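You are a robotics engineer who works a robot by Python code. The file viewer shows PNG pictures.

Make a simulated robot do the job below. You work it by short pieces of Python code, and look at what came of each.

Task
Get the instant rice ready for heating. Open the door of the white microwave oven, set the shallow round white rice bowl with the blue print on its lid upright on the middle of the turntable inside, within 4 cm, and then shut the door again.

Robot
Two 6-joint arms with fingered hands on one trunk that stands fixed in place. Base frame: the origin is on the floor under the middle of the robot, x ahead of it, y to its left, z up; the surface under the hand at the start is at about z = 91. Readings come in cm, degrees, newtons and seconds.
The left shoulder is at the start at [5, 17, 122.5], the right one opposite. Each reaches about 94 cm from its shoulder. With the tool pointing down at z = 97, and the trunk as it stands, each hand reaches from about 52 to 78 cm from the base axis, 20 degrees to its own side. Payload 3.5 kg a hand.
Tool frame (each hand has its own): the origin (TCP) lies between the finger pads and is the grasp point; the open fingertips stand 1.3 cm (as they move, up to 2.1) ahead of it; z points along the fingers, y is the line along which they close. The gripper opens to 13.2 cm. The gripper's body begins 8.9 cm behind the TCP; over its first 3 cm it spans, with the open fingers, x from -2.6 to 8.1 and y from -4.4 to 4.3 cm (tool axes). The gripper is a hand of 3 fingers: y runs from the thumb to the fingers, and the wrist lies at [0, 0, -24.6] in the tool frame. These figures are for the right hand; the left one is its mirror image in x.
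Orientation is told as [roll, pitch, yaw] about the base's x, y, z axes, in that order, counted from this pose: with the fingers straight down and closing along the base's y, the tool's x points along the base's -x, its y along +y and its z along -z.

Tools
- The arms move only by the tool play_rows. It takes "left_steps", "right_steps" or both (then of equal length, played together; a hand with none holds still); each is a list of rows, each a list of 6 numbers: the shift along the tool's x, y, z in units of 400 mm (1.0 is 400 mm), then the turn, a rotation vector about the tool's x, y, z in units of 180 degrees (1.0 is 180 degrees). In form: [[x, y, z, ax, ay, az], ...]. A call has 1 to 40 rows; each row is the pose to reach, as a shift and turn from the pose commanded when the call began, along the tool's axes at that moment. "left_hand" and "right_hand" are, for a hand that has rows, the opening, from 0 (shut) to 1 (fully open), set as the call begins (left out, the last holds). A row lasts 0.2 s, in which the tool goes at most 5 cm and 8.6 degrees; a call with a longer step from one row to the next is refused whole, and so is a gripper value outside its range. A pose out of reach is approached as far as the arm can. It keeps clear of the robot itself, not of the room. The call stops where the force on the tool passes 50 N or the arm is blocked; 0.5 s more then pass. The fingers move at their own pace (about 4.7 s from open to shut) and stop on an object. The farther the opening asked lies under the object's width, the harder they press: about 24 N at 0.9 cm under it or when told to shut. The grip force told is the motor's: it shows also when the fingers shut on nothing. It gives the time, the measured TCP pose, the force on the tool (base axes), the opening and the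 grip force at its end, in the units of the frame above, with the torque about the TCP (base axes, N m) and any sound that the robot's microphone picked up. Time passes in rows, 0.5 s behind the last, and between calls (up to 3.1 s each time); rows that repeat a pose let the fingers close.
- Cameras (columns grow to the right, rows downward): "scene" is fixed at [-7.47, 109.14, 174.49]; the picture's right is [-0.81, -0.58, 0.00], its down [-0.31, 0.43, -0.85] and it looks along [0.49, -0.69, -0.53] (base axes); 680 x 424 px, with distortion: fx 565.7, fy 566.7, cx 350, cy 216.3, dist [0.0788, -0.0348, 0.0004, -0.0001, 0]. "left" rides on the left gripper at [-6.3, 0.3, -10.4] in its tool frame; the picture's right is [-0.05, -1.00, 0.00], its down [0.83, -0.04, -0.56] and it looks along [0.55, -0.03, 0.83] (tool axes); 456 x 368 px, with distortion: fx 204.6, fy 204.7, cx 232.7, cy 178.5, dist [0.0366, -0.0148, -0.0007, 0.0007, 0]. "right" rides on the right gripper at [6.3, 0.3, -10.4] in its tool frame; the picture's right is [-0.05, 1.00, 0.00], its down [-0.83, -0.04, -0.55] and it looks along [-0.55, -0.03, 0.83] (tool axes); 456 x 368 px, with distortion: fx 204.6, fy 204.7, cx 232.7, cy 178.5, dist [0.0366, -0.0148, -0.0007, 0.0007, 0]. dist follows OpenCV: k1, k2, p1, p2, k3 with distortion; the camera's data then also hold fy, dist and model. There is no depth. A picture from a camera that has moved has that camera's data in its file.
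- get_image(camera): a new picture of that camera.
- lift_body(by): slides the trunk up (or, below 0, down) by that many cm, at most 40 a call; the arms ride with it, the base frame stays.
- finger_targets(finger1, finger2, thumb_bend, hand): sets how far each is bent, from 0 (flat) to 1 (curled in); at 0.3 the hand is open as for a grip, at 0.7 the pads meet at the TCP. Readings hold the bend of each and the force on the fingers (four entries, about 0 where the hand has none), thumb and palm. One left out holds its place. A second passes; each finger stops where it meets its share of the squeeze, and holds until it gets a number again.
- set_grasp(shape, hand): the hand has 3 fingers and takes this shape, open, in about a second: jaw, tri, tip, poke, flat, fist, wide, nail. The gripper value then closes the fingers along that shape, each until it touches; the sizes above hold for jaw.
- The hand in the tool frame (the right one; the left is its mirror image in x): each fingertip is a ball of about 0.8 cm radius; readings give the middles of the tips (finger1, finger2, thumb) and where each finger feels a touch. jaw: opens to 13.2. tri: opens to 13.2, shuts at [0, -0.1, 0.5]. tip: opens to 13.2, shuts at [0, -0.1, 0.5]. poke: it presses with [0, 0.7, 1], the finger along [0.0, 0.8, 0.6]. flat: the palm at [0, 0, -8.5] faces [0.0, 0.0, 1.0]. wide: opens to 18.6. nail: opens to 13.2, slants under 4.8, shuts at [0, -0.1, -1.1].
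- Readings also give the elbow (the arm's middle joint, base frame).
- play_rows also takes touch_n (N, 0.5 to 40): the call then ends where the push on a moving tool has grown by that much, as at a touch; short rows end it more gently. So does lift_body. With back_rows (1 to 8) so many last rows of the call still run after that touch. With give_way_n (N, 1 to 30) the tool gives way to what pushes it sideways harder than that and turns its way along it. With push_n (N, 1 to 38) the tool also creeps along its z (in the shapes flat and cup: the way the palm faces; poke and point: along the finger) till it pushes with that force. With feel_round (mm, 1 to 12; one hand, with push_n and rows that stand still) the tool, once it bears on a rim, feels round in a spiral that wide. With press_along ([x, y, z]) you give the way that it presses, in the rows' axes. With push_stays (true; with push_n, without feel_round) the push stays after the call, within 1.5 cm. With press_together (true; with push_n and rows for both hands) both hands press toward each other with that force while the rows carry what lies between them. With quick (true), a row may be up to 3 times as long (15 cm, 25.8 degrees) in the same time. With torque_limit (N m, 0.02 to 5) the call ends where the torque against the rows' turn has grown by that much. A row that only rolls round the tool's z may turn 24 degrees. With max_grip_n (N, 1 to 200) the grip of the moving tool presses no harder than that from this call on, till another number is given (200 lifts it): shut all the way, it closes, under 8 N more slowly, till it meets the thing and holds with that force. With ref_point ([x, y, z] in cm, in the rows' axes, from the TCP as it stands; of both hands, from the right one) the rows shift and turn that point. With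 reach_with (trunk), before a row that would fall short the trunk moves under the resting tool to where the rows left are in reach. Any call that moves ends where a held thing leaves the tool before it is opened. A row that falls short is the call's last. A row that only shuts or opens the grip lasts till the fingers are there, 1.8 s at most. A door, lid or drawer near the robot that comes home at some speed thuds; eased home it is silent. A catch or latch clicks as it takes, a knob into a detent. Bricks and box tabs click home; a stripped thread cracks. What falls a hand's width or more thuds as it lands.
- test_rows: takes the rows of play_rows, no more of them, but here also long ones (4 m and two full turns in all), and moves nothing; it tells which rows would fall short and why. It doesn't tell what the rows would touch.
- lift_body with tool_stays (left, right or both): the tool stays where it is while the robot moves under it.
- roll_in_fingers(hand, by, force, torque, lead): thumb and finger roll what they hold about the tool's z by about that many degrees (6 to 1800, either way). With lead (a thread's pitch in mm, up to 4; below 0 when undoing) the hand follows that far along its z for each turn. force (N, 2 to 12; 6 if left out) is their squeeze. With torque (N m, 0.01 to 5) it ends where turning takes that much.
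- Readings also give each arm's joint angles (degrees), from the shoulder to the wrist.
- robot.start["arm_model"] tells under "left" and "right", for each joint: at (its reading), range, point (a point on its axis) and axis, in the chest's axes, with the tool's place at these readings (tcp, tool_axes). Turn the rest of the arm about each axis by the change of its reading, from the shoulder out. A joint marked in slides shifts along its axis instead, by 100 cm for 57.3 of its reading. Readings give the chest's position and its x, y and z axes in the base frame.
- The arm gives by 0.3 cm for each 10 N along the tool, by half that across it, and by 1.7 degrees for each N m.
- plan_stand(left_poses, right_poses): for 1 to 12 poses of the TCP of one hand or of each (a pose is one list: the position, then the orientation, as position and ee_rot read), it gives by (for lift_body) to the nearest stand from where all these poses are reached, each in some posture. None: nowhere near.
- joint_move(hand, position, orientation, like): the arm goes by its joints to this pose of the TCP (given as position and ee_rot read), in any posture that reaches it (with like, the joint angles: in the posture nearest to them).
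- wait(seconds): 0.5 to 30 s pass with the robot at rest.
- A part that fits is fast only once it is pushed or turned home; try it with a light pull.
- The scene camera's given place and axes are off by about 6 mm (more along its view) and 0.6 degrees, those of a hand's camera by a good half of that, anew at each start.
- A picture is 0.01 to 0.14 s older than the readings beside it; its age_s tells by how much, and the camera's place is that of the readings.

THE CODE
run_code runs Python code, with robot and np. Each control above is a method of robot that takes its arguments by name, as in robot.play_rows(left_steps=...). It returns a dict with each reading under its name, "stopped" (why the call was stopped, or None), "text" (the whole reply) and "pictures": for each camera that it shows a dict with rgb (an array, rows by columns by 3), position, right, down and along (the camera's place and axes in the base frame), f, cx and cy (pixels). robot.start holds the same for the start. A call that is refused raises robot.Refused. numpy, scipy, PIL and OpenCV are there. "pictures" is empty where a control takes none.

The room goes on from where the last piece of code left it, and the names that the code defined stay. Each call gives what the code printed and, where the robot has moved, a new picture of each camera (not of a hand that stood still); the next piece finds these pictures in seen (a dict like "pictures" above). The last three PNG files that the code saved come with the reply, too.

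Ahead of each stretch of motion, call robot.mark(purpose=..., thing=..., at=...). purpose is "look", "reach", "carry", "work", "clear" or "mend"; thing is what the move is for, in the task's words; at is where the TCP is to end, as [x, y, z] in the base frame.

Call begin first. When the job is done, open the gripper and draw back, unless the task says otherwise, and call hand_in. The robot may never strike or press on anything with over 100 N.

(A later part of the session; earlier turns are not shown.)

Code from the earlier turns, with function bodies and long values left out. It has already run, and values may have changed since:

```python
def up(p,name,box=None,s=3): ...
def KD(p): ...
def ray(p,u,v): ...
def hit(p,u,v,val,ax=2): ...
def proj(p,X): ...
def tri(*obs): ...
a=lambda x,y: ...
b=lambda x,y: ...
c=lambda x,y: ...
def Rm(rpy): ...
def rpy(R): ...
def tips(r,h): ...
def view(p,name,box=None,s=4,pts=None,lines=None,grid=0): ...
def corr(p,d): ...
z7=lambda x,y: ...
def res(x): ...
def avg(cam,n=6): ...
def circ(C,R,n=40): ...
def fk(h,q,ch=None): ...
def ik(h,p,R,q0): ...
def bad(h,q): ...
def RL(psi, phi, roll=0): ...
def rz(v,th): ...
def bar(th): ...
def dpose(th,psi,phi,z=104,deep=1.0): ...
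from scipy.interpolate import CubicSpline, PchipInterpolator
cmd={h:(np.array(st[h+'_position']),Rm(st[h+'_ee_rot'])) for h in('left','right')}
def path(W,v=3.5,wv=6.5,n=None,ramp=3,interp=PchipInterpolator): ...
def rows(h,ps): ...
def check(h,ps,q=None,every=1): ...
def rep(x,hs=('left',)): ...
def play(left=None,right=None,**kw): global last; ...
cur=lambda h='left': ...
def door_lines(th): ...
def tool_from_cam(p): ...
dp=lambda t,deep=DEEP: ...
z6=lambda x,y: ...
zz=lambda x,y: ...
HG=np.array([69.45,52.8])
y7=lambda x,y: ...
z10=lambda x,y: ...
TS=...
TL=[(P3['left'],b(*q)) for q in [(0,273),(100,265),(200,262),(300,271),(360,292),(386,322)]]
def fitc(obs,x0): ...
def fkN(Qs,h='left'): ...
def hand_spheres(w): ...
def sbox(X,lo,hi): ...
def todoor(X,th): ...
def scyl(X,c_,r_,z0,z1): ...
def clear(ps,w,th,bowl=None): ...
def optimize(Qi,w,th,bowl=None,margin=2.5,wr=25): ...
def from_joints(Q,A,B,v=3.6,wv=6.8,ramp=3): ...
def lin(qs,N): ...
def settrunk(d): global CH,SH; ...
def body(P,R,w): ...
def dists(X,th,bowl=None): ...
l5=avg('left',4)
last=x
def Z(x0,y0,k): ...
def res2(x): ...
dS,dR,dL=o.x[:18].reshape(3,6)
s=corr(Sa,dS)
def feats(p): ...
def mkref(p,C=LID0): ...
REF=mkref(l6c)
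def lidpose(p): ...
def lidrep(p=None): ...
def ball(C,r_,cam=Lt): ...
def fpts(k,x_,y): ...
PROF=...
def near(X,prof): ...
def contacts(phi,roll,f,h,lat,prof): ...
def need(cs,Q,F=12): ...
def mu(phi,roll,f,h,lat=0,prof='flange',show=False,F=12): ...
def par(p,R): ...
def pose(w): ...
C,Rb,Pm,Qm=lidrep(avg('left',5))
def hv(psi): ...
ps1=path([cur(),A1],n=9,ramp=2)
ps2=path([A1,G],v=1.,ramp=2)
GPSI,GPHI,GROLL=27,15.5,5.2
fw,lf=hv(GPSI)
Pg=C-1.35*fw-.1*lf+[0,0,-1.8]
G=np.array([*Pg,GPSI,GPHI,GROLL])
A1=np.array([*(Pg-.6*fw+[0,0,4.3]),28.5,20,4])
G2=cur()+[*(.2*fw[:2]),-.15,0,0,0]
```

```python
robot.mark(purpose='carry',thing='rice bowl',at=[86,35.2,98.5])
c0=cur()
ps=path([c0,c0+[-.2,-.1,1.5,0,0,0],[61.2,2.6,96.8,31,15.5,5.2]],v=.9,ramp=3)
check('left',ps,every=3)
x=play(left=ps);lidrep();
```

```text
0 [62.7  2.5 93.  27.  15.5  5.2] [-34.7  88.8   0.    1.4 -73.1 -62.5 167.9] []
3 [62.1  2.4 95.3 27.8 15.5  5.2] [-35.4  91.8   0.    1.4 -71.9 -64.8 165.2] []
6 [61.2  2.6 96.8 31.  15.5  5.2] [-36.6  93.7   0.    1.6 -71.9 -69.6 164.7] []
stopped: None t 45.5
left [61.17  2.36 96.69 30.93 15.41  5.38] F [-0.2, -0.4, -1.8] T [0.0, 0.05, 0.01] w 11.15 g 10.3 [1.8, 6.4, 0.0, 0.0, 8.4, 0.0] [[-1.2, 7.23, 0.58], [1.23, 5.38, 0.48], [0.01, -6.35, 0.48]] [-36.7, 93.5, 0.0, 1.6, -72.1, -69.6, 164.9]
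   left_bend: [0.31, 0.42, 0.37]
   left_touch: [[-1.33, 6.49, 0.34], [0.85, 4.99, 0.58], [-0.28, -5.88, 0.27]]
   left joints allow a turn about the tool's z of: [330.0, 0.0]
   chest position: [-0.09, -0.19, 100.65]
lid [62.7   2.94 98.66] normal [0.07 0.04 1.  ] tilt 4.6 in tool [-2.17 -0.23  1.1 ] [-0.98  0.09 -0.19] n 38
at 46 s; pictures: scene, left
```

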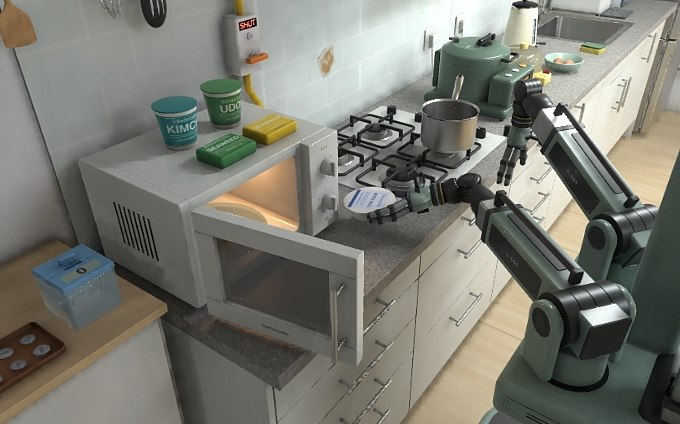

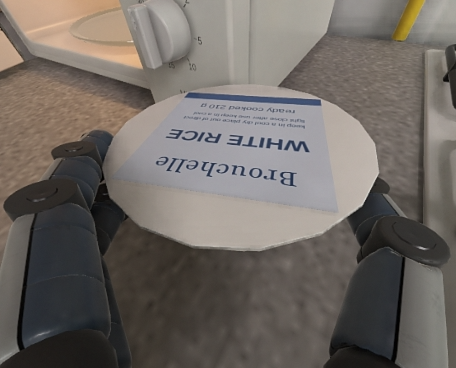

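```python
lidrep(seen['left']);l9=avg('left',4);Cb,Rb,Pm,Qm=lidrep(l9)
REF0=REF
# a closer reference for tracking the lid in the hand
def mkref2(p,C,Rb):
    p=corr(p,dL);q=dict(p);q['position']=Rb.T@(p['position']-C)
    for k in('right','down','along'): q[k]=Rb.T@p[k]
    return mkref(q,np.zeros(3))
REF=mkref2(l9,Cb,Rb)
CT=Qm.T@(Cb-Pm);RT=Qm.T@Rb
def bowlpts(P,Q): return P+(CT+np.concatenate([circ([0,0,0],6.8),circ([0,0,-3.75],5)])@RT.T)@Q.T
def bclear(ps):
    X=np.array([bowlpts(*p) for p in ps]);print('bowl',{k:(round(float(v.min()),1),int(v.min(1).argmin())) for k,v in dists(X,80).items() if v.min()<6})
W=[cur(),[57,7,99.5,42,14,5.2],[56,16,101,55,14,5.2],[58,25,101.5,57,14,5.2],[64.5,32,101.5,44,14,5.2],[69,34,101.3,36,14,5.2]]
ps=path(W,v=2.6,wv=4.5,ramp=4,interp=CubicSpline);check('left',ps,every=2);clear(ps,12,80);bclear(ps)
print(robot.test_rows(left_steps=rows('left',ps))['text'])
```

```text
lid [62.7   2.94 98.66] normal [0.07 0.04 1.  ] tilt 4.6 in tool [-2.17 -0.23  1.1 ] [-0.98  0.09 -0.19] n 36
lid [62.69  2.93 98.67] normal [0.07 0.04 1.  ] tilt 4.5 in tool [-2.18 -0.23  1.09] [-0.98  0.09 -0.19] n 34
0 [60.7  2.8 97.1 31.8 15.3  5.2] [-37.   94.    0.    1.5 -72.3 -70.7 164.9] []
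2 [58.5  4.6 98.5 36.7 14.5  5.2] [-37.9  95.4   0.    1.  -73.7 -76.5 165.5] []
4 [ 56.4   8.8 100.   45.3  13.9   5.2] [-36.1  97.2   0.    0.7 -75.  -83.4 165.7] []
6 [ 55.9  13.7 100.8  52.5  13.9   5.2] [-31.6  98.3   0.    0.7 -75.3 -86.3 165.3] []
8 [ 56.2  18.6 101.2  57.   14.    5.2] [-25.8  99.    0.    0.6 -75.  -85.3 164.3] []
10 [ 57.4  23.5 101.5  57.8  14.    5.2] [-19.2  99.4   0.    0.3 -73.8 -79.8 162.4] []
12 [ 59.8  27.8 101.6  53.7  14.    5.2] [-11.8  99.6   0.    0.1 -70.9 -69.1 158.6] []
14 [ 63.4  31.3 101.5  46.2  14.    5.2] [ -4.1  99.5   0.    0.3 -65.5 -55.1 152.4] []
16 [ 67.2  33.4 101.4  38.9  14.    5.2] [  1.8  98.9   0.    1.3 -58.5 -43.4 145. ] []
18 [ 69.   34.  101.3  36.   14.    5.2] [  3.7  98.6   0.    1.9 -55.  -39.2 141.4] []
{'counter': (4.2, 0), 'panel': (4.6, 13), 'knobs': (3.0, 8), 'floor': (4.3, 18), 'table': (3.1, 18), 'stove': (3.5, 0)}
bowl {'counter': (3.8, 0), 'panel': (1.3, 0), 'knobs': (1.3, 2), 'floor': (3.8, 18), 'table': (2.3, 18)}
every row is in reach
left fingertips at the last pose, as now bent (base frame): [[65.8, 40.3, 102.9], [66.1, 38.6, 100.4], [73.1, 29.0, 100.5]]
at 46 s; pictures: scene
```

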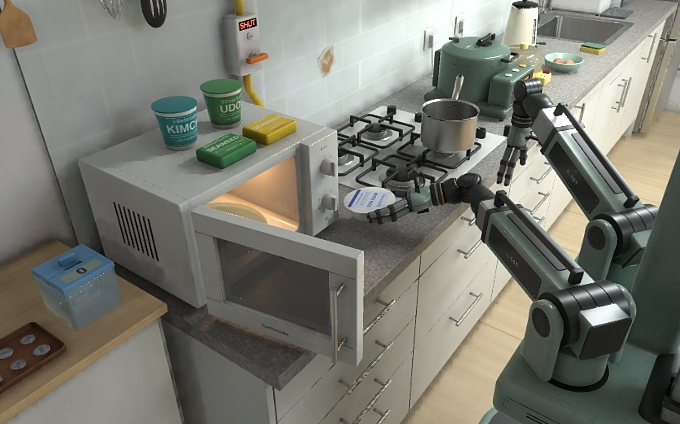

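```python
W=[cur(),[56.5,6,99.3,41,14,5.2],[55.8,16,101,56,14,5.2],[58,25,101.5,58.5,14,5.2],[64.5,32,101.5,46,14,5.2],[69,34,101.2,37,14,5.2]]
ps=path(W,v=2.6,wv=4.5,ramp=4,interp=CubicSpline);check('left',ps,every=4);bclear(ps)
x=play(left=ps,left_hand=0.45,max_grip_n=15);lidrep();
```

```text
0 [60.6  2.7 97.1 31.7 15.3  5.2] [-37.1  94.    0.    1.4 -72.3 -70.8 164.9] []
4 [55.8  8.1 99.9 45.2 13.8  5.2] [-37.3  97.1   0.    0.6 -75.3 -84.5 166. ] []
8 [ 56.1  18.3 101.2  57.9  14.    5.2] [-26.3  98.8   0.    0.8 -75.2 -86.6 164.8] []
12 [ 59.8  27.8 101.6  55.6  14.    5.2] [-12.3  99.5   0.    0.5 -71.6 -71.3 159.5] []
16 [ 67.3  33.4 101.3  40.3  14.    5.2] [  1.2  98.8   0.    1.5 -59.9 -45.  146.6] []
18 [ 69.   34.  101.2  37.   14.    5.2] [  3.3  98.4   0.    2.  -56.4 -40.3 142.9] []
bowl {'counter': (3.7, 0), 'panel': (1.4, 0), 'knobs': (1.5, 0), 'floor': (3.7, 18), 'table': (2.2, 18)}
stopped: None t 49.7
left [ 69.08  34.05 101.06  36.96  14.17   5.27] F [0.0, 0.4, -2.0] T [-0.05, 0.06, 0.0] w 10.89 g 15.3 [3.2, 9.3, 0.1, 0.1, 12.9, 0.1] [[-1.18, 7.17, 0.51], [1.23, 5.38, 0.48], [-0.01, -6.35, 0.39]] [3.4, 98.2, 0.0, 2.0, -56.3, -40.2, 142.8]
   left_bend: [0.31, 0.42, 0.37]
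   left_touch: [[-1.33, 6.54, 0.39], [0.82, 4.99, 0.59], [-0.16, -5.72, 0.39]]
   left joints allow a turn about the tool's z of: [310.0, -30.0]
   chest position: [-0.08, -0.14, 100.65]
lid [ 70.5   34.76 102.9 ] normal [0.07 0.05 1.  ] tilt 5.3 in tool [-2.19 -0.18  1.16] [-0.98  0.09 -0.15] n 236
at 50 s; pictures: scene, left
```

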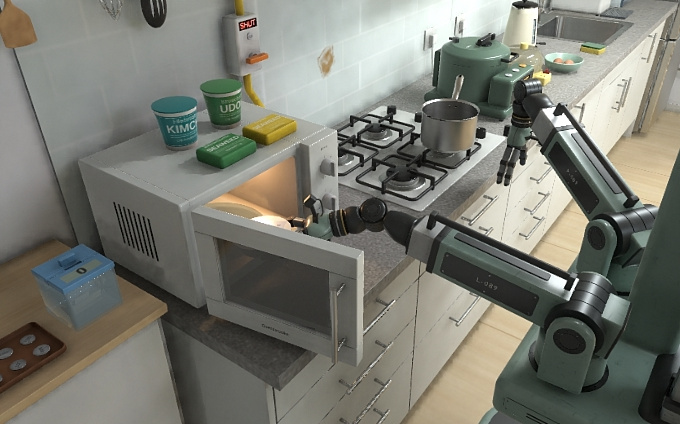

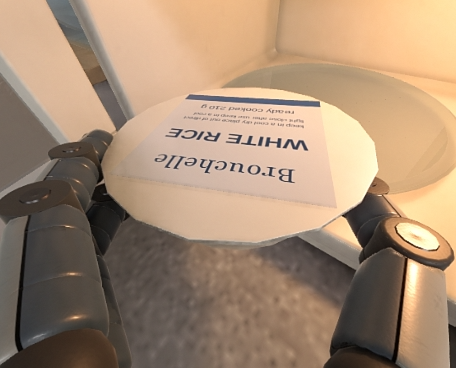

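```python
P10=dict(seen);l10=corr(avg('left',4),dL)
view(l10,'a.png',(200,30,456,270),5)
view(corr(l5,dL),'b.png',(100,40,190,135),10)
```

```text
at 50 s; pictures: a.png, b.png
```

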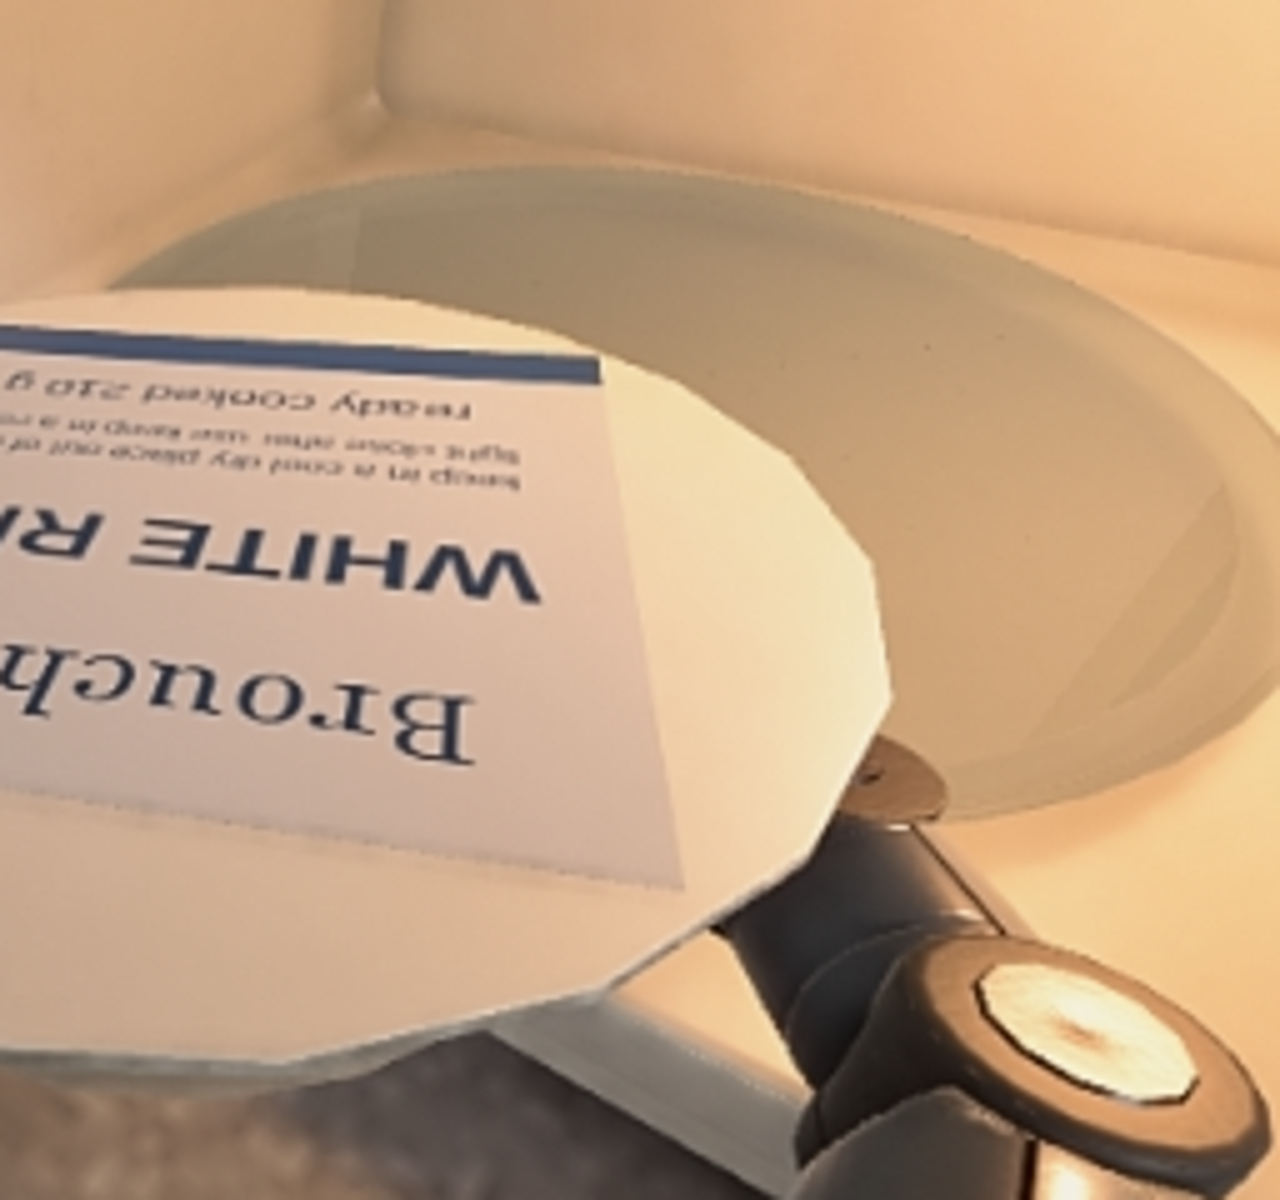

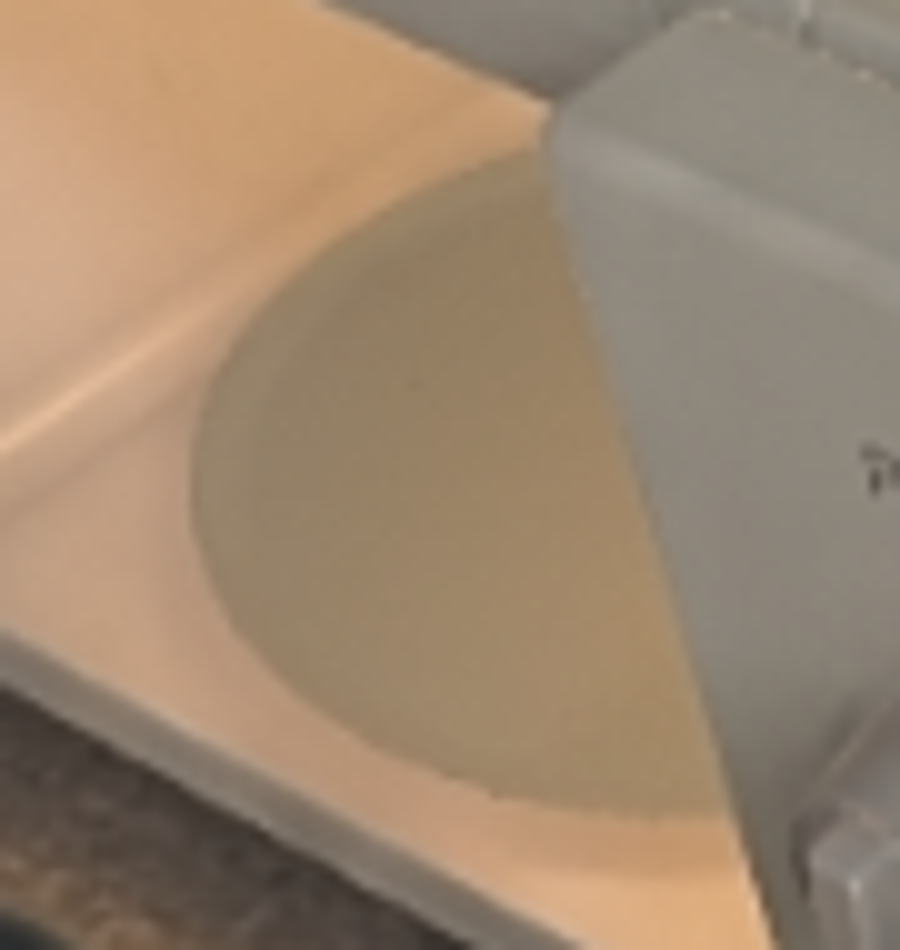

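```python
fa=Z(200,30,5);fb=Z(100,40,10);l5c=corr(l5,dL)
O=[(l10,fa(*q)) for q in[(108,287),(200,229),(350,181),(550,165),(750,180),(950,229),(1130,320),(1275,445),(1275,697),(1150,775),(960,820)]]
O+=[(l5c,fb(*q)) for q in[(530,148),(400,200),(260,310),(190,480),(240,640),(370,748),(520,800),(715,818)]]
O+=[(s,u) for _,u in TS]+[(corr(p,dL),u) for p,u in TL]
TT,e=fitc(O,[87,35.7,96.5,13.5]);print(TT,e)
print(fitc(O[:19],[87,35.7,96.5,13.5])[0])
print('back corner',hit(l10,*fa(378,100),95.8))
view(l10,'a.png',(200,30,456,270),5,lines=[circ(TT[:3],TT[3]),circ([*TT[:2],TT[2]-.6],TT[3]-1.3)],pts=[[*TT[:2],TT[2]-.6]])
```

```text
[87.07 34.77 96.58 13.35] [-0.06  0.02  0.43  0.16  0.5   0.52 -1.14 -1.05  0.75  0.27 -0.34 -0.27 -0.3  -0.54 -0.76 -0.02  0.37  0.16  0.02  0.15  0.68  0.83  0.61  0.28  0.03 -0.44
 -0.34 -0.27 -0.08  1.07  2.45  0.63  0.03 -0.5  -1.34 -0.02]
[87.23 34.81 96.46 13.44]
back corner [104.18  49.94  95.8 ]
at 50 s; pictures: a.png
```

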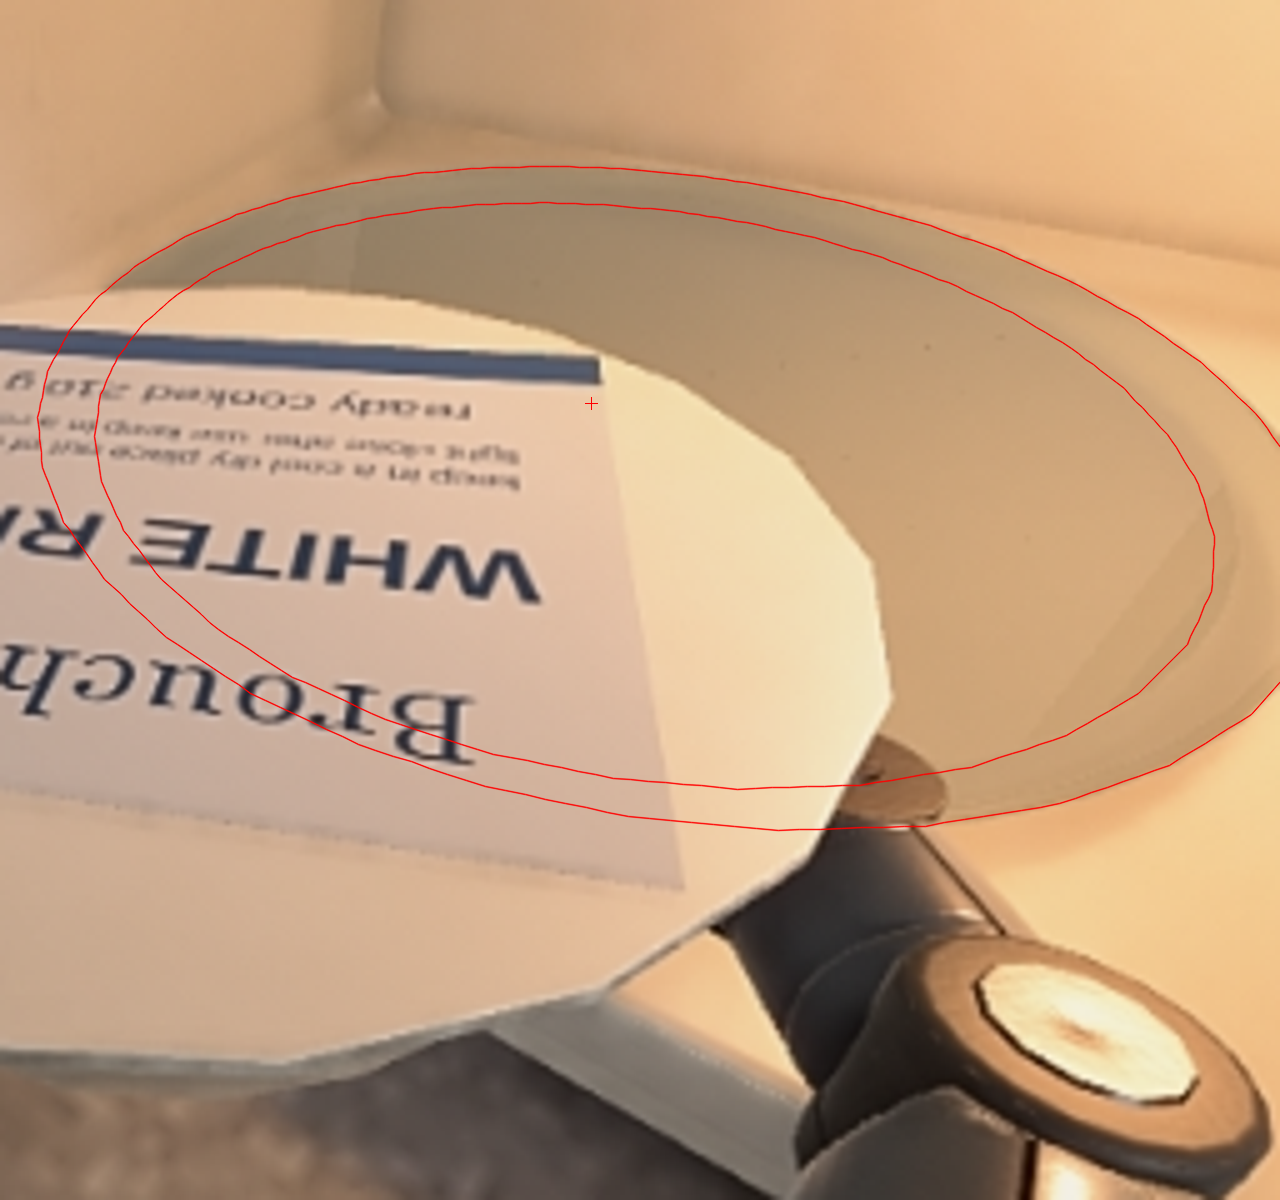

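```python
Cb,Rb,Pm,Qm=lidrep();CT=Qm.T@(Cb-Pm);RT=Qm.T@Rb
fw,lf=hv(18);PP=np.array([87.1,34.8,0])-1.5*fw
W=[cur(),[77.5,34.4,100.8,25,14.5,5.2],[PP[0]-.8,PP[1],100.2,18.5,15.5,5.2],[PP[0],PP[1],99.4,18,16,5.2]]
ps=path(W,v=2.2,wv=4,ramp=4);check('left',ps,every=3);clear(ps,12,80);bclear(ps)
t=robot.test_rows(left_steps=rows('left',ps))['text'];print(t)
assert 'short' not in t
robot.mark(purpose='carry',thing='rice bowl',at=[round(float(PP[0]),1),round(float(PP[1]),1),98.0])
x=play(left=ps);lidrep()
if not x['stopped']:
    c0=cur();x=play(left=[pose(c0-[0,0,.2*(i+1),0,0,0]) for i in range(10)],touch_n=3.5);lidrep()
```

```text
lid [ 70.51  34.76 102.9 ] normal [0.07 0.05 1.  ] tilt 5.3 in tool [-2.19 -0.18  1.16] [-0.98  0.09 -0.15] n 246
0 [ 69.5  34.  101.2  36.1  14.    5.2] [  3.7  98.4   0.    2.2 -55.4 -39.2 141.9] []
3 [ 74.3  34.3 101.   28.9  14.3   5.2] [  6.8  97.7   0.    4.1 -45.  -31.  131.1] []
6 [ 80.7  34.4 100.6  21.8  14.8   5.2] [  9.   96.8   0.    7.3 -30.5 -25.  116.2] []
9 [85.3 34.3 99.8 18.2 15.8  5.2] [  9.7  95.9   0.    9.7 -21.1 -23.2 106.6] []
10 [85.7 34.3 99.4 18.  16.   5.2] [  9.7  95.5   0.    9.9 -20.7 -23.  106.2] []
{'panel': (4.4, 10), 'top': (3.5, 6), 'floor': (2.4, 10), 'table': (0.9, 10)}
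bowl {'counter': (5.8, 10), 'floor': (1.5, 10), 'table': (0.0, 10)}
every row is in reach
left fingertips at the last pose, as now bent (base frame): [[84.6, 41.3, 100.9], [84.4, 39.6, 98.5], [87.9, 28.3, 98.6]]
stopped: None t 52.4
left [85.88 34.43 99.58 18.   15.85  5.01] F [-0.4, 0.1, -1.9] T [-0.03, 0.04, 0.01] w 10.92 g 14.8 [2.7, 9.4, 0.0, 0.0, 12.5, 0.1] [[-1.18, 7.17, 0.51], [1.23, 5.38, 0.48], [-0.01, -6.35, 0.39]] [9.8, 95.5, 0.0, 10.0, -20.5, -22.8, 106.3]
   left_bend: [0.31, 0.42, 0.37]
   left_touch: [[-1.33, 6.52, 0.51], [0.93, 4.99, 0.6], [-0.22, -5.7, 0.33]]
   left joints allow a turn about the tool's z of: [280.0, -60.0]
   chest position: [-0.06, -0.14, 100.65]
lid [ 87.34  34.6  101.29] normal [0.12 0.04 0.99] tilt 7.0 in tool [-2.2  -0.18  1.16] [-0.98  0.09 -0.15] n 249
stopped: stopped in row 10 (left hand): the force on the tool changed by as much as was asked; the commanded pose now lies on the row's line, as far along as the tool got t 55.1
left [85.77 34.33 97.77 17.9  15.95  5.01] F [0.4, 0.0, 0.7] T [0.01, -0.02, -0.01] w 10.89 g 14.6 [2.2, 9.2, 0.0, 0.0, 11.5, 0.0] [[-1.23, 7.31, 0.48], [1.23, 5.38, 0.48], [-0.03, -6.19, 0.48]] [9.8, 93.7, 0.0, 9.9, -22.2, -21.1, 108.1]
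   left_bend: [0.31, 0.42, 0.37]
   left_touch: [[-1.54, 6.68, 0.39], [0.96, 4.96, 0.59], [-0.21, -5.62, 0.27]]
   left joints allow a turn about the tool's z of: [280.0, -60.0]
   chest position: [-0.08, -0.15, 100.65]
   stopped in row 10 (left hand): the force on the tool changed by as much as was asked; the commanded pose now lies on the row's line, as far along as the tool got
lid [87.26 34.55 99.83] normal [-0.  0.  1.] tilt 0.2 in tool [-2.37 -0.1   0.9 ] [-0.96  0.09 -0.27] n 207
at 55 s; pictures: scene, left
```

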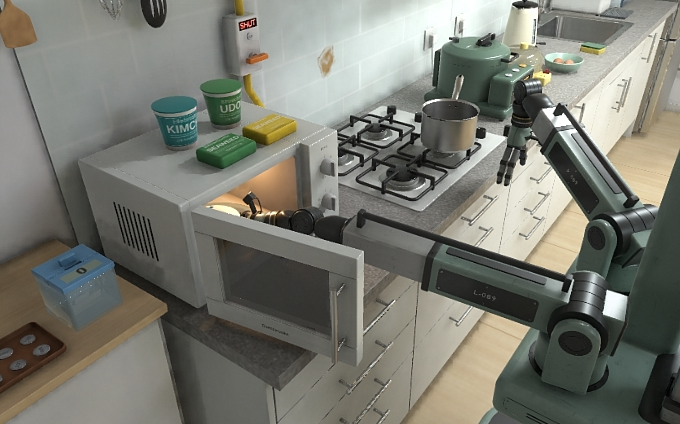

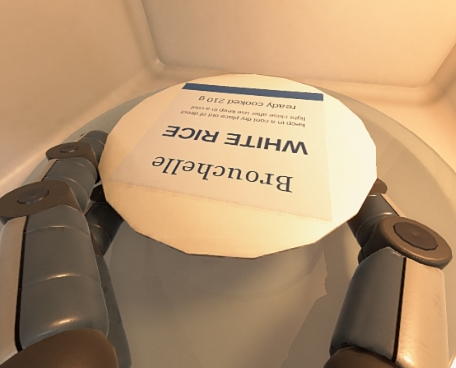

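```python
c0=cur();c1=c0+[-.2,-.07,.3,0,0,0];OUT=np.array([71,30.8,102.5,28,17,2])
ps=path([c0,c1],n=8,ramp=2)+path([c1,[*(c1[:3]-5.5*fw+[0,0,1.2]),19,16,5],OUT],v=2.4,ramp=3)
check('left',ps,every=3);clear(ps,15.5,80)
Cb=np.array([87.26,34.55,99.83])
for i,(P,Q) in enumerate(ps):
    if i>6: print(i,[round(float((near(P+X@Q.T-Cb,PROF['hull'])[0]-r_).min()),2) for X,r_ in[fpts('f',-1.2,8.5),fpts('f',1.2,min(8.5,5.4+.28*i)),fpts('t',0,min(8.5,6.2+.28*i))]],end='; ')
robot.mark(purpose='clear',thing='rice bowl',at=[float(v) for v in OUT[:3]])
x=play(left=ps,left_hand=0.84)
REF=REF0;l11=avg('left',4);lidrep(l11)
view(corr(l11,dL),'a.png',None,3,lines=[circ(TT[:3],TT[3]),circ([*TT[:2],99.83],6.8)])
```

```text
0 [85.8 34.3 97.8 17.9 16.   5. ] [  9.7  93.9   0.    9.9 -21.8 -21.5 107.7] []
3 [85.7 34.3 97.9 17.9 16.   5. ] [  9.7  94.1   0.    9.8 -21.8 -21.6 107.6] []
6 [85.6 34.3 98.  17.9 16.   5. ] [  9.7  94.2   0.    9.8 -21.7 -21.7 107.5] []
9 [83.5 33.5 98.5 18.1 16.   5. ] [  9.2  94.8   0.    8.6 -22.7 -22.6 108.6] []
12 [ 77.2  31.8 100.2  20.8  16.2   4.6] [  7.3  97.4   0.    5.1 -29.5 -27.1 115.9] []
15 [ 71.7  30.9 102.2  27.   16.9   2.4] [  3.9 101.    0.    2.7 -39.7 -36.  128.5] []
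16 [ 71.   30.8 102.5  28.   17.    2. ] [  3.4 101.5   0.    2.4 -40.8 -37.4 130.1] []
{'counter': (4.9, 0), 'panel': (1.9, 16), 'top': (4.6, 11), 'floor': (0.6, 0), 'table': (-0.9, 0)}
7 [0.89, 1.0, 0.6]; 8 [1.19, 1.38, 1.21]; 9 [1.71, 1.98, 2.19]; 10 [2.89, 3.11, 3.0]; 11 [4.52, 4.86, 4.1]; 12 [6.45, 6.73, 5.38]; 13 [8.61, 8.82, 6.74]; 14 [10.93, 11.08, 8.13]; 15 [12.54, 12.66, 9.06]; 16 [13.37, 13.47, 9.53]; stopped: None t 60.1
left [ 71.1   30.84 102.66  28.22  17.27   2.13] F [0.5, -0.1, 0.3] T [-0.02, -0.01, 0.0] w 15.49 g 0.1 [0.0, 0.0, 0.0, 0.0, 0.0, 0.0] [[-1.22, 8.6, -0.11], [1.25, 8.64, -0.22], [0.0, -8.69, -0.23]] [3.4, 101.4, 0.0, 2.5, -40.8, -37.5, 130.1]
   left_bend: [0.19, 0.19, 0.13]
   left joints allow a turn about the tool's z of: [300.0, -40.0]
   chest position: [-0.09, -0.15, 100.65]
Traceback (most recent call last):
  File "code47", line 10, in <module>
    REF=REF0;l11=avg('left',4);lidrep(l11)
                               ~~~~~~^^^^^
  File "code31", line 18, in lidrep
    C,Rb,n=lidpose(corr(p,dL));P,Q=tool_from_cam(p)
           ~~~~~~~^^^^^^^^^^^^
  File "code31", line 14, in lidpose
    ok,rv,tv=cv2.solvePnP(X[inl],U[inl],K,D);M=np.stack([p['right'],p['down'],p['along']],1)
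             ~~~~~~~~~~~~^^^^^^^^^^^^^^^^^^^
cv2.error: OpenCV(4.12.0) /io/opencv/modules/core/src/matrix.cpp:747: error: (-215:Assertion failed) m.dims >= 2 in function 'Mat'
at 60 s; pictures: scene, left
```

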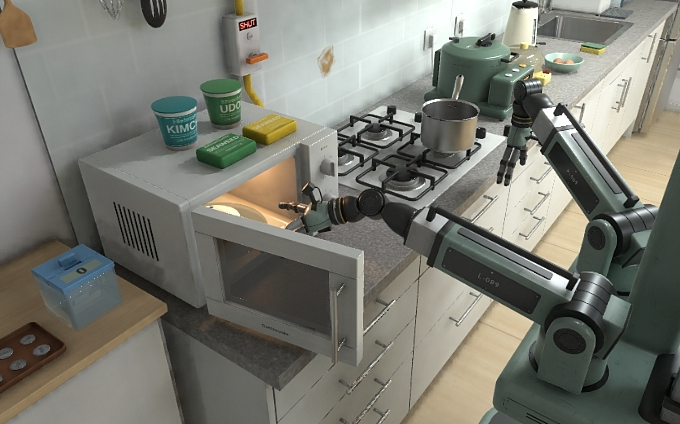

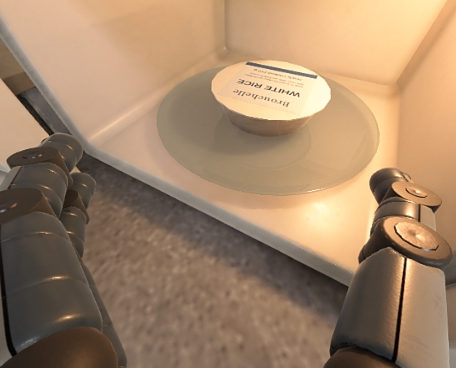

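```python
view(corr(l11,dL),'a.png',(130,30,410,220),4,lines=[circ(TT[:3],TT[3]),circ([*TT[:2],99.83],6.8)])
YP,ZP=28.5,115.3
PS2=PchipInterpolator([0,15,30,50,80,90],[-3,-16,-28,-38,-38,-38]);PH2=PchipInterpolator([0,50,80,90],[14,14,14,14])
def pp(th,gap=1.3):
    return np.array([*(HG+rz(np.array([69.35-gap,YP])-HG,th)),ZP,float(PS2(th)),float(PH2(th)),0])
qe=ik('left',*pose(pp(80,3.6)),[66,110,0,6,60,-108,20]);print(pp(80,3.6),qe)
sw=[pose(pp(t)) for t in range(80,-1,-10)];check('left',sw,qe)
for t,p_ in zip(range(80,-1,-10),sw): clear([p_],0,t)
q0=ik('left',*cmd['left'],last['left_joint angles'])
qa=ik('left',*pose([60,32,112,25,42,0]),q0);qb_=ik('left',*pose([48,44,123,-15,35,0]),[50,120,0,2,40,-90,30]);print(qa,qb_)
Q=optimize(lin([q0,qa,qb_,qe],15),[15.5,4],80,margin=2.2)
psC=from_joints(Q,None,pose(pp(80,3.6)),v=2.6,wv=5);check('left',psC,q0,2);clear(psC,[15.5,15.5-.56*len(psC)],80)
print(robot.test_rows(left_steps=rows('left',psC))['text'])
```

```text
[ 44.88  52.22 115.3  -38.    14.     0.  ] [  67.11  110.98    0.      9.18   81.78 -108.85   17.74]
0 [ 45.3  50.  115.3 -38.   14.    0. ] [  65.7  111.7    0.     8.2   81.6 -107.7   18.7] []
1 [ 46.1  45.8 115.3 -38.   14.    0. ] [  62.8  113.     0.     6.4   81.  -105.2   20.5] []
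2 [ 47.7  41.9 115.3 -38.   14.    0. ] [  58.9  114.2    0.     5.    79.8 -101.8   22.3] []
3 [ 49.9  38.3 115.3 -38.   14.    0. ] [ 54.  115.1   0.    4.   78.1 -97.7  24. ] []
4 [ 52.8  35.1 115.3 -34.6  14.   -0. ] [ 48.4 116.2   0.    2.9  74.4 -90.   27. ] []
5 [ 56.1  32.5 115.3 -28.   14.   -0. ] [ 41.6 117.4   0.    1.8  67.9 -79.1  32. ] []
6 [ 59.8  30.4 115.3 -20.3  14.   -0. ] [ 33.8 118.    0.    1.3  58.5 -67.1  39.1] []
7 [ 63.9  29.1 115.3 -11.8  14.   -0. ] [ 25.6 117.8   0.    1.4  45.7 -55.3  49.3] []
8 [ 68.   28.5 115.3  -3.   14.   -0. ] [ 18.  116.8   0.    2.4  29.1 -45.6  63.4] []
{'door': (-0.6, 0), 'handle': (0.9, 0)}
{'door': (-0.5, 0), 'handle': (0.9, 0)}
{'door': (-0.4, 0), 'handle': (1.0, 0)}
{'door': (-0.3, 0), 'handle': (1.4, 0)}
{'door': (-0.4, 0), 'handle': (1.9, 0)}
{'door': (-0.4, 0), 'handle': (2.2, 0)}
{'door': (-0.5, 0), 'handle': (2.4, 0)}
{'door': (-0.5, 0), 'handle': (2.6, 0)}
{'door': (-0.5, 0), 'handle': (2.7, 0), 'panel': (5.9, 0), 'top': (2.4, 0)}
[ 10.66 125.61   0.     3.49 -10.81 -78.71 101.84] [ 53.83 132.58   0.     6.97  50.83 -99.81  45.82]
cost 167.16104699479072
0 [ 70.6  31.  103.2  27.   17.    2.1] [  4.2 102.6   0.    2.2 -37.8 -37.2 126.6] []
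2 [ 68.7  32.2 106.9  22.1  17.2   2.7] [  8.6 107.9   0.    1.4 -21.5 -37.6 108.7] []
4 [ 66.3  33.7 111.3  16.1  17.4   3.3] [ 14.7 114.4   0.    1.1  -1.9 -41.8  88.5] []
6 [ 63.8  35.4 115.5   9.6  17.5   3.9] [ 22.1 120.2   0.    1.5  15.8 -49.2  71.8] []
8 [ 61.2  37.7 119.3   2.6  17.5   4.2] [ 30.9 124.5   0.    2.5  31.9 -58.6  58.6] []
10 [ 58.3  41.1 121.8  -4.5  17.5   4.1] [ 40.9 126.    0.    4.   46.9 -68.5  47.7] []
12 [ 55.5  45.4 122.5 -11.1  17.3   3.2] [ 50.2 124.4   0.    5.7  59.  -77.8  39. ] []
14 [ 52.7  49.7 122.2 -17.6  16.9   2.1] [ 57.6 121.5   0.    7.6  68.  -86.8  32.2] []
16 [ 49.7  53.8 121.2 -24.6  16.2   1.1] [ 63.5 117.9   0.    9.7  74.8 -95.9  26.3] []
18 [ 46.4  56.  118.2 -32.9  15.1   0.3] [  67.5  113.3    0.    10.9   79.9 -105.2   20.2] []
20 [ 45.   53.  115.6 -37.5  14.1   0. ] [  67.4  111.1    0.     9.6   81.6 -108.7   17.9] []
21 [ 44.9  52.2 115.3 -38.   14.    0. ] [  67.1  111.     0.     9.2   81.8 -108.8   17.7] []
{'door': (0.6, 21), 'handle': (0.9, 21), 'panel': (2.1, 0), 'top': (4.9, 5), 'table': (5.8, 0)}
every row is in reach
left fingertips at the last pose, as now bent (base frame): [[50.4, 58.9, 116.6], [49.9, 59.3, 114.3], [39.4, 45.5, 115.5]]
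at 60 s; pictures: scene, a.png
```

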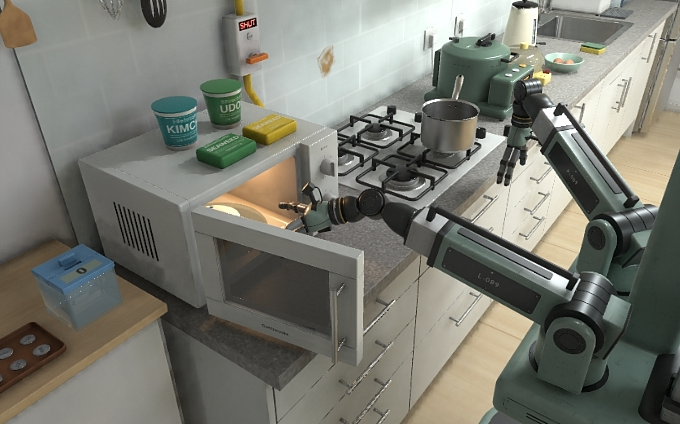

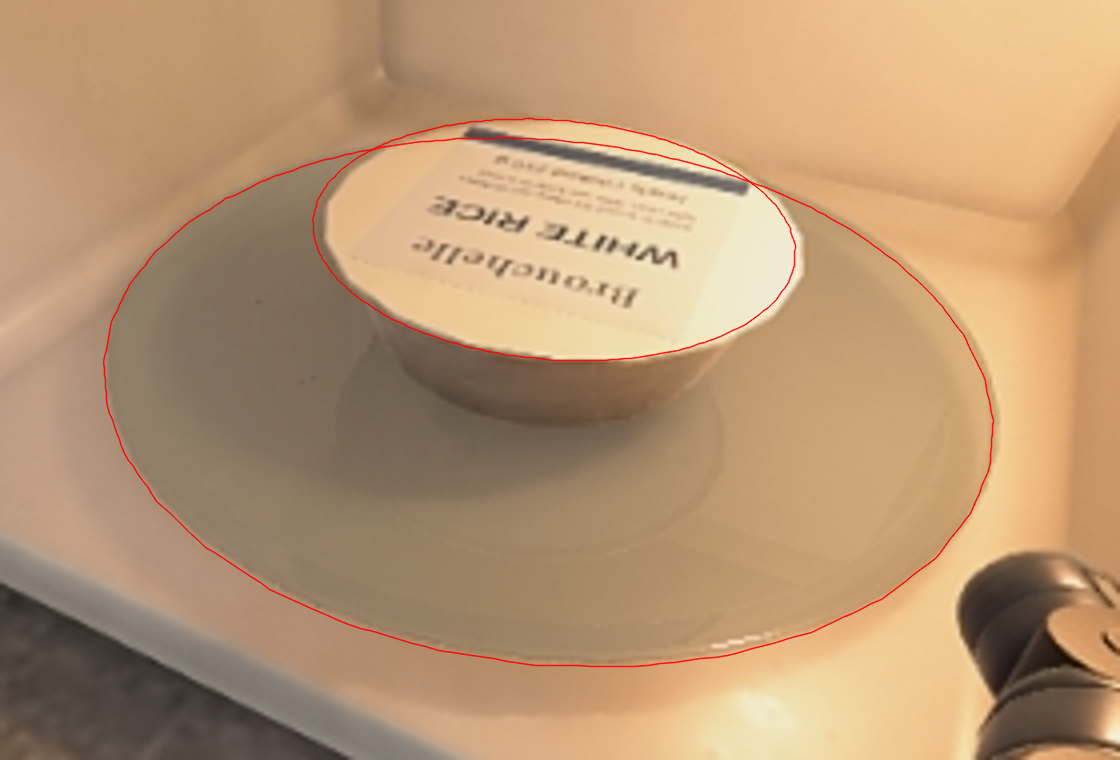

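```python
YP=30
E0=pose(pp(80,4.6));qe=ik('left',*E0,qe)
Q[-1]=qe;Q=optimize(Q,[15.5,2],80,margin=3.0)
psC=from_joints(Q,None,E0,v=2.2,wv=4.2);check('left',psC,q0,6);clear(psC,[15.5,max(1,15.5-.56*len(psC))],80)
t=robot.test_rows(left_steps=rows('left',psC))['text'];print(t,len(psC))
assert 'short' not in t and len(psC)>=24
robot.mark(purpose='reach',thing='microwave door',at=[float(v) for v in E0[0].round(1)])
x=play(left=psC,left_hand=0.0)
view(corr(robot.get_image(camera='scene')['pictures']['scene'],dS),'a.png',(170,130,400,380),4,lines=door_lines(80))
```

```text
cost 152.04099456780662
0 [ 70.7  31.1 103.1  27.3  17.1   2.1] [  4.2 102.3   0.    2.3 -38.4 -37.3 127.3] []
6 [ 65.9  35.1 113.4  15.   17.6   3.8] [ 17.5 116.9   0.    1.7   3.4 -44.5  83.1] []
12 [ 59.8  41.  122.6  -1.3  17.6   4.6] [ 38.  126.7   0.    4.3  41.5 -65.7  51.5] []
18 [ 52.7  51.4 123.  -19.1  16.6   1.9] [ 58.9 121.    0.    8.8  69.6 -88.7  31.1] []
24 [ 46.4  54.  115.8 -37.3  14.1   0. ] [  66.5  110.8    0.    10.3   81.2 -107.6   17.7] []
25 [ 46.2  53.5 115.3 -38.   14.    0. ] [  66.4  110.4    0.    10.1   81.4 -108.1   17.2] []
{'door': (2.4, 25), 'handle': (1.5, 25), 'panel': (2.2, 0), 'top': (4.1, 6), 'table': (5.6, 0)}
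every row is in reach
left fingertips at the last pose, as now bent (base frame): [[51.7, 60.1, 116.6], [51.2, 60.5, 114.3], [40.7, 46.8, 115.5]] 26
stopped: None t 66.8
left [ 46.33  53.38 115.61 -37.88  14.2    0.18] F [-0.2, 0.5, 0.1] T [0.0, -0.02, -0.01] w 0.0 g 2.9 [0.1, 0.0, 0.0, 0.0, 0.0, 0.1] [[-1.2, 0.32, 0.55], [1.17, 0.35, 0.39], [0.0, -0.57, 0.34]] [66.2, 110.6, 0.0, 10.1, 81.2, -108.0, 17.3]
   left_bend: [0.72, 0.72, 0.71]
   left joints allow a turn about the tool's z of: [190.0, -150.0]
   chest position: [0.02, -0.06, 100.53]
at 67 s; pictures: scene, left, a.png
```

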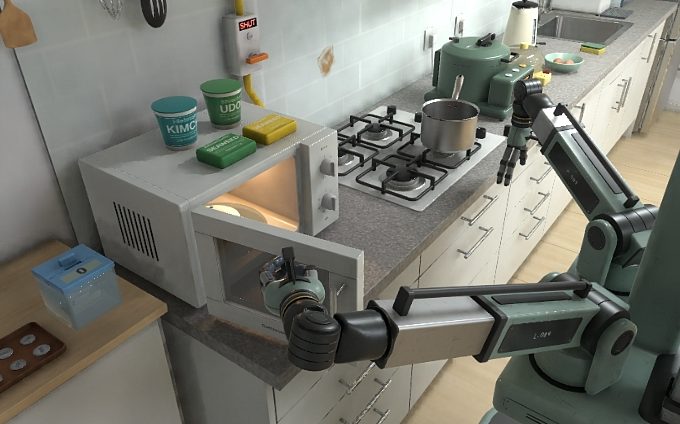

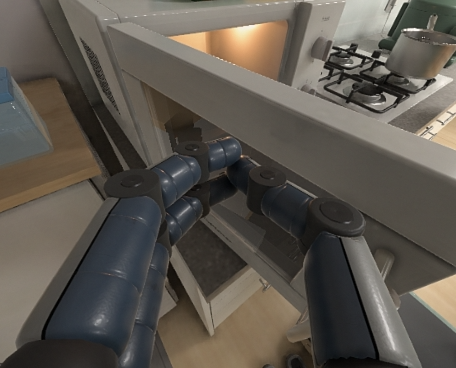

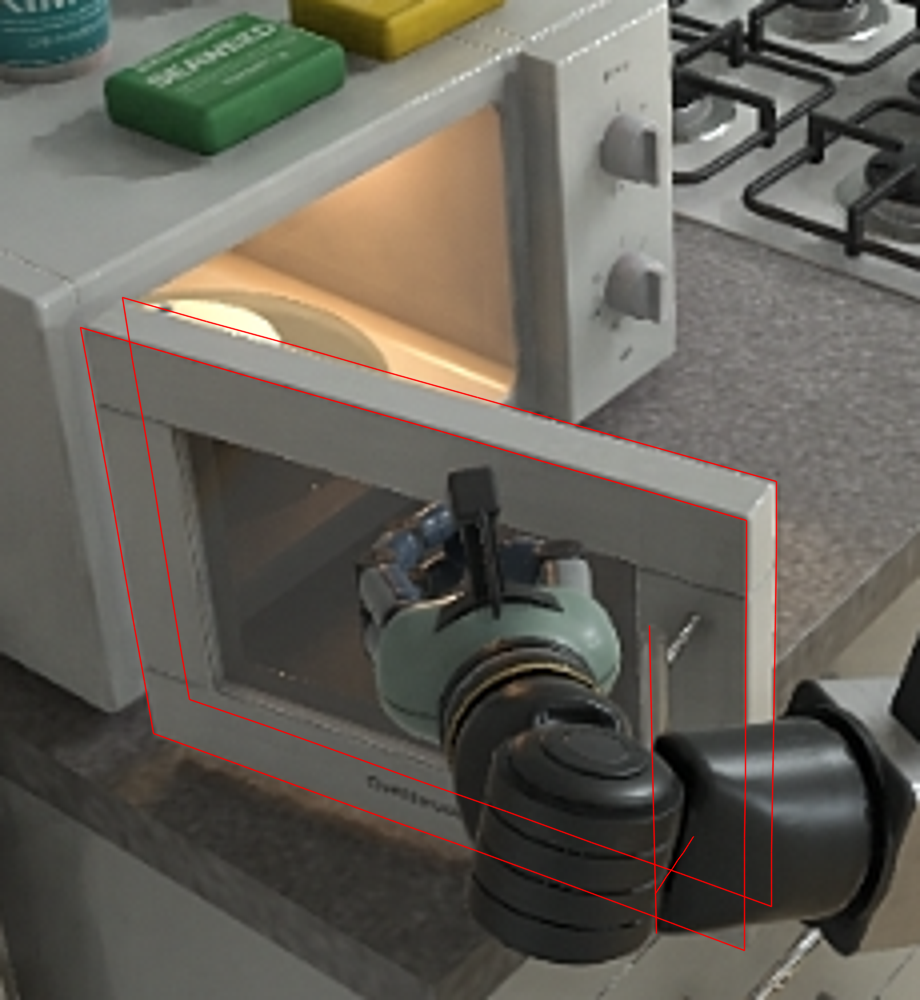

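```python
ps=[pose(pp(80,g_)) for g_ in(3.8,2.8,1.8)]+[pose(pp(t_,1.4)) for t_ in[78,75,71,66.5,62,57.5,53,48.5,44,39.5,35,30.5,26,22,18,14.5,11.5,9,7.2,6]]
check('left',ps,every=6)
robot.mark(purpose='work',thing='microwave door',at=[68.0,30.0,115.3])
x=play(left=ps)
```

```text
0 [ 46.3  52.7 115.3 -38.   14.    0. ] [  65.9  110.6    0.     9.7   81.3 -107.7   17.6] []
6 [ 47.9  45.1 115.3 -38.   14.    0. ] [  60.6  112.9    0.     6.5   80.2 -103.2   20.7] []
12 [ 53.8  36.2 115.3 -34.3  14.    0. ] [ 48.3 115.4   0.    3.6  74.2 -89.4  26.4] []
18 [ 62.3  31.1 115.3 -15.6  14.    0. ] [ 30.9 117.5   0.    1.7  53.4 -61.2  42.8] []
22 [ 65.6  30.3 115.3  -8.3  14.    0. ] [ 24.3 117.1   0.    2.   41.7 -51.9  52.4] []
stopped: None t 71.9
left [ 65.71  30.27 115.36  -8.58  14.4    0.15] F [0.5, -0.4, 0.9] T [0.0, -0.02, 0.02] w 0.0 g 2.9 [0.0, 0.0, 0.0, 0.0, 0.0, 0.0] [[-1.2, 0.28, 0.41], [1.23, 0.26, 0.49], [-0.05, -0.43, 0.29]] [24.4, 117.2, 0.0, 2.1, 41.7, -52.5, 52.2]
   left_bend: [0.72, 0.72, 0.7]
   left joints allow a turn about the tool's z of: [220.0, -120.0]
   chest position: [0.04, -0.1, 100.52]
at 72 s; pictures: scene, left
```

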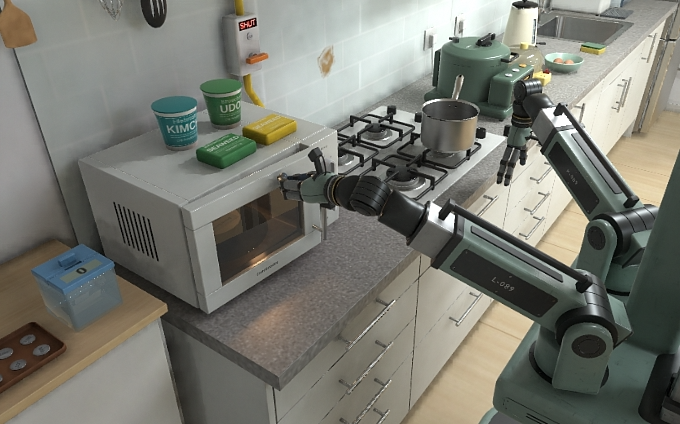

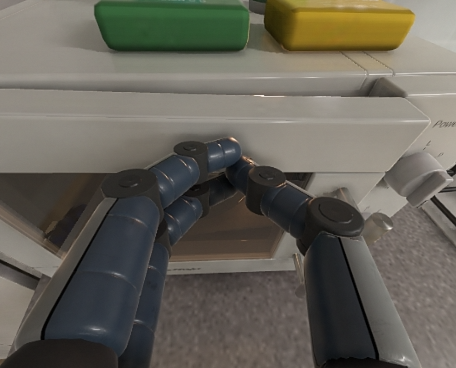

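```python
c0=cur()
x=play(left=[pose(c0+np.array([.2,-.02,0,0,0,0])*(i+1)) for i in range(16)],touch_n=12)
```

```text
stopped: stopped in row 16 (left hand): the force on the tool changed by as much as was asked; the commanded pose now lies on the row's line, as far along as the tool got t 75.6
left [ 67.87  29.99 115.35  -8.58  14.2    0.15] F [-4.8, 0.5, 0.6] T [-0.03, -0.07, 0.01] w 0.0 g 3.3 [7.0, 0.1, 0.1, 0.1, 0.1, 0.0] [[-1.12, 0.11, 0.28], [1.23, 0.26, 0.49], [0.03, -0.56, 0.35]] [22.9, 115.9, 0.0, 3.1, 40.9, -50.5, 52.4]
   left_bend: [0.73, 0.72, 0.71]
   left_touch: [[-1.28, -0.12, 0.9], -, -]
   left joints allow a turn about the tool's z of: [220.0, -120.0]
   chest position: [-0.0, -0.09, 100.53]
   heard: click
   stopped in row 16 (left hand): the force on the tool changed by as much as was asked; the commanded pose now lies on the row's line, as far along as the tool got
at 76 s; pictures: scene, left
```

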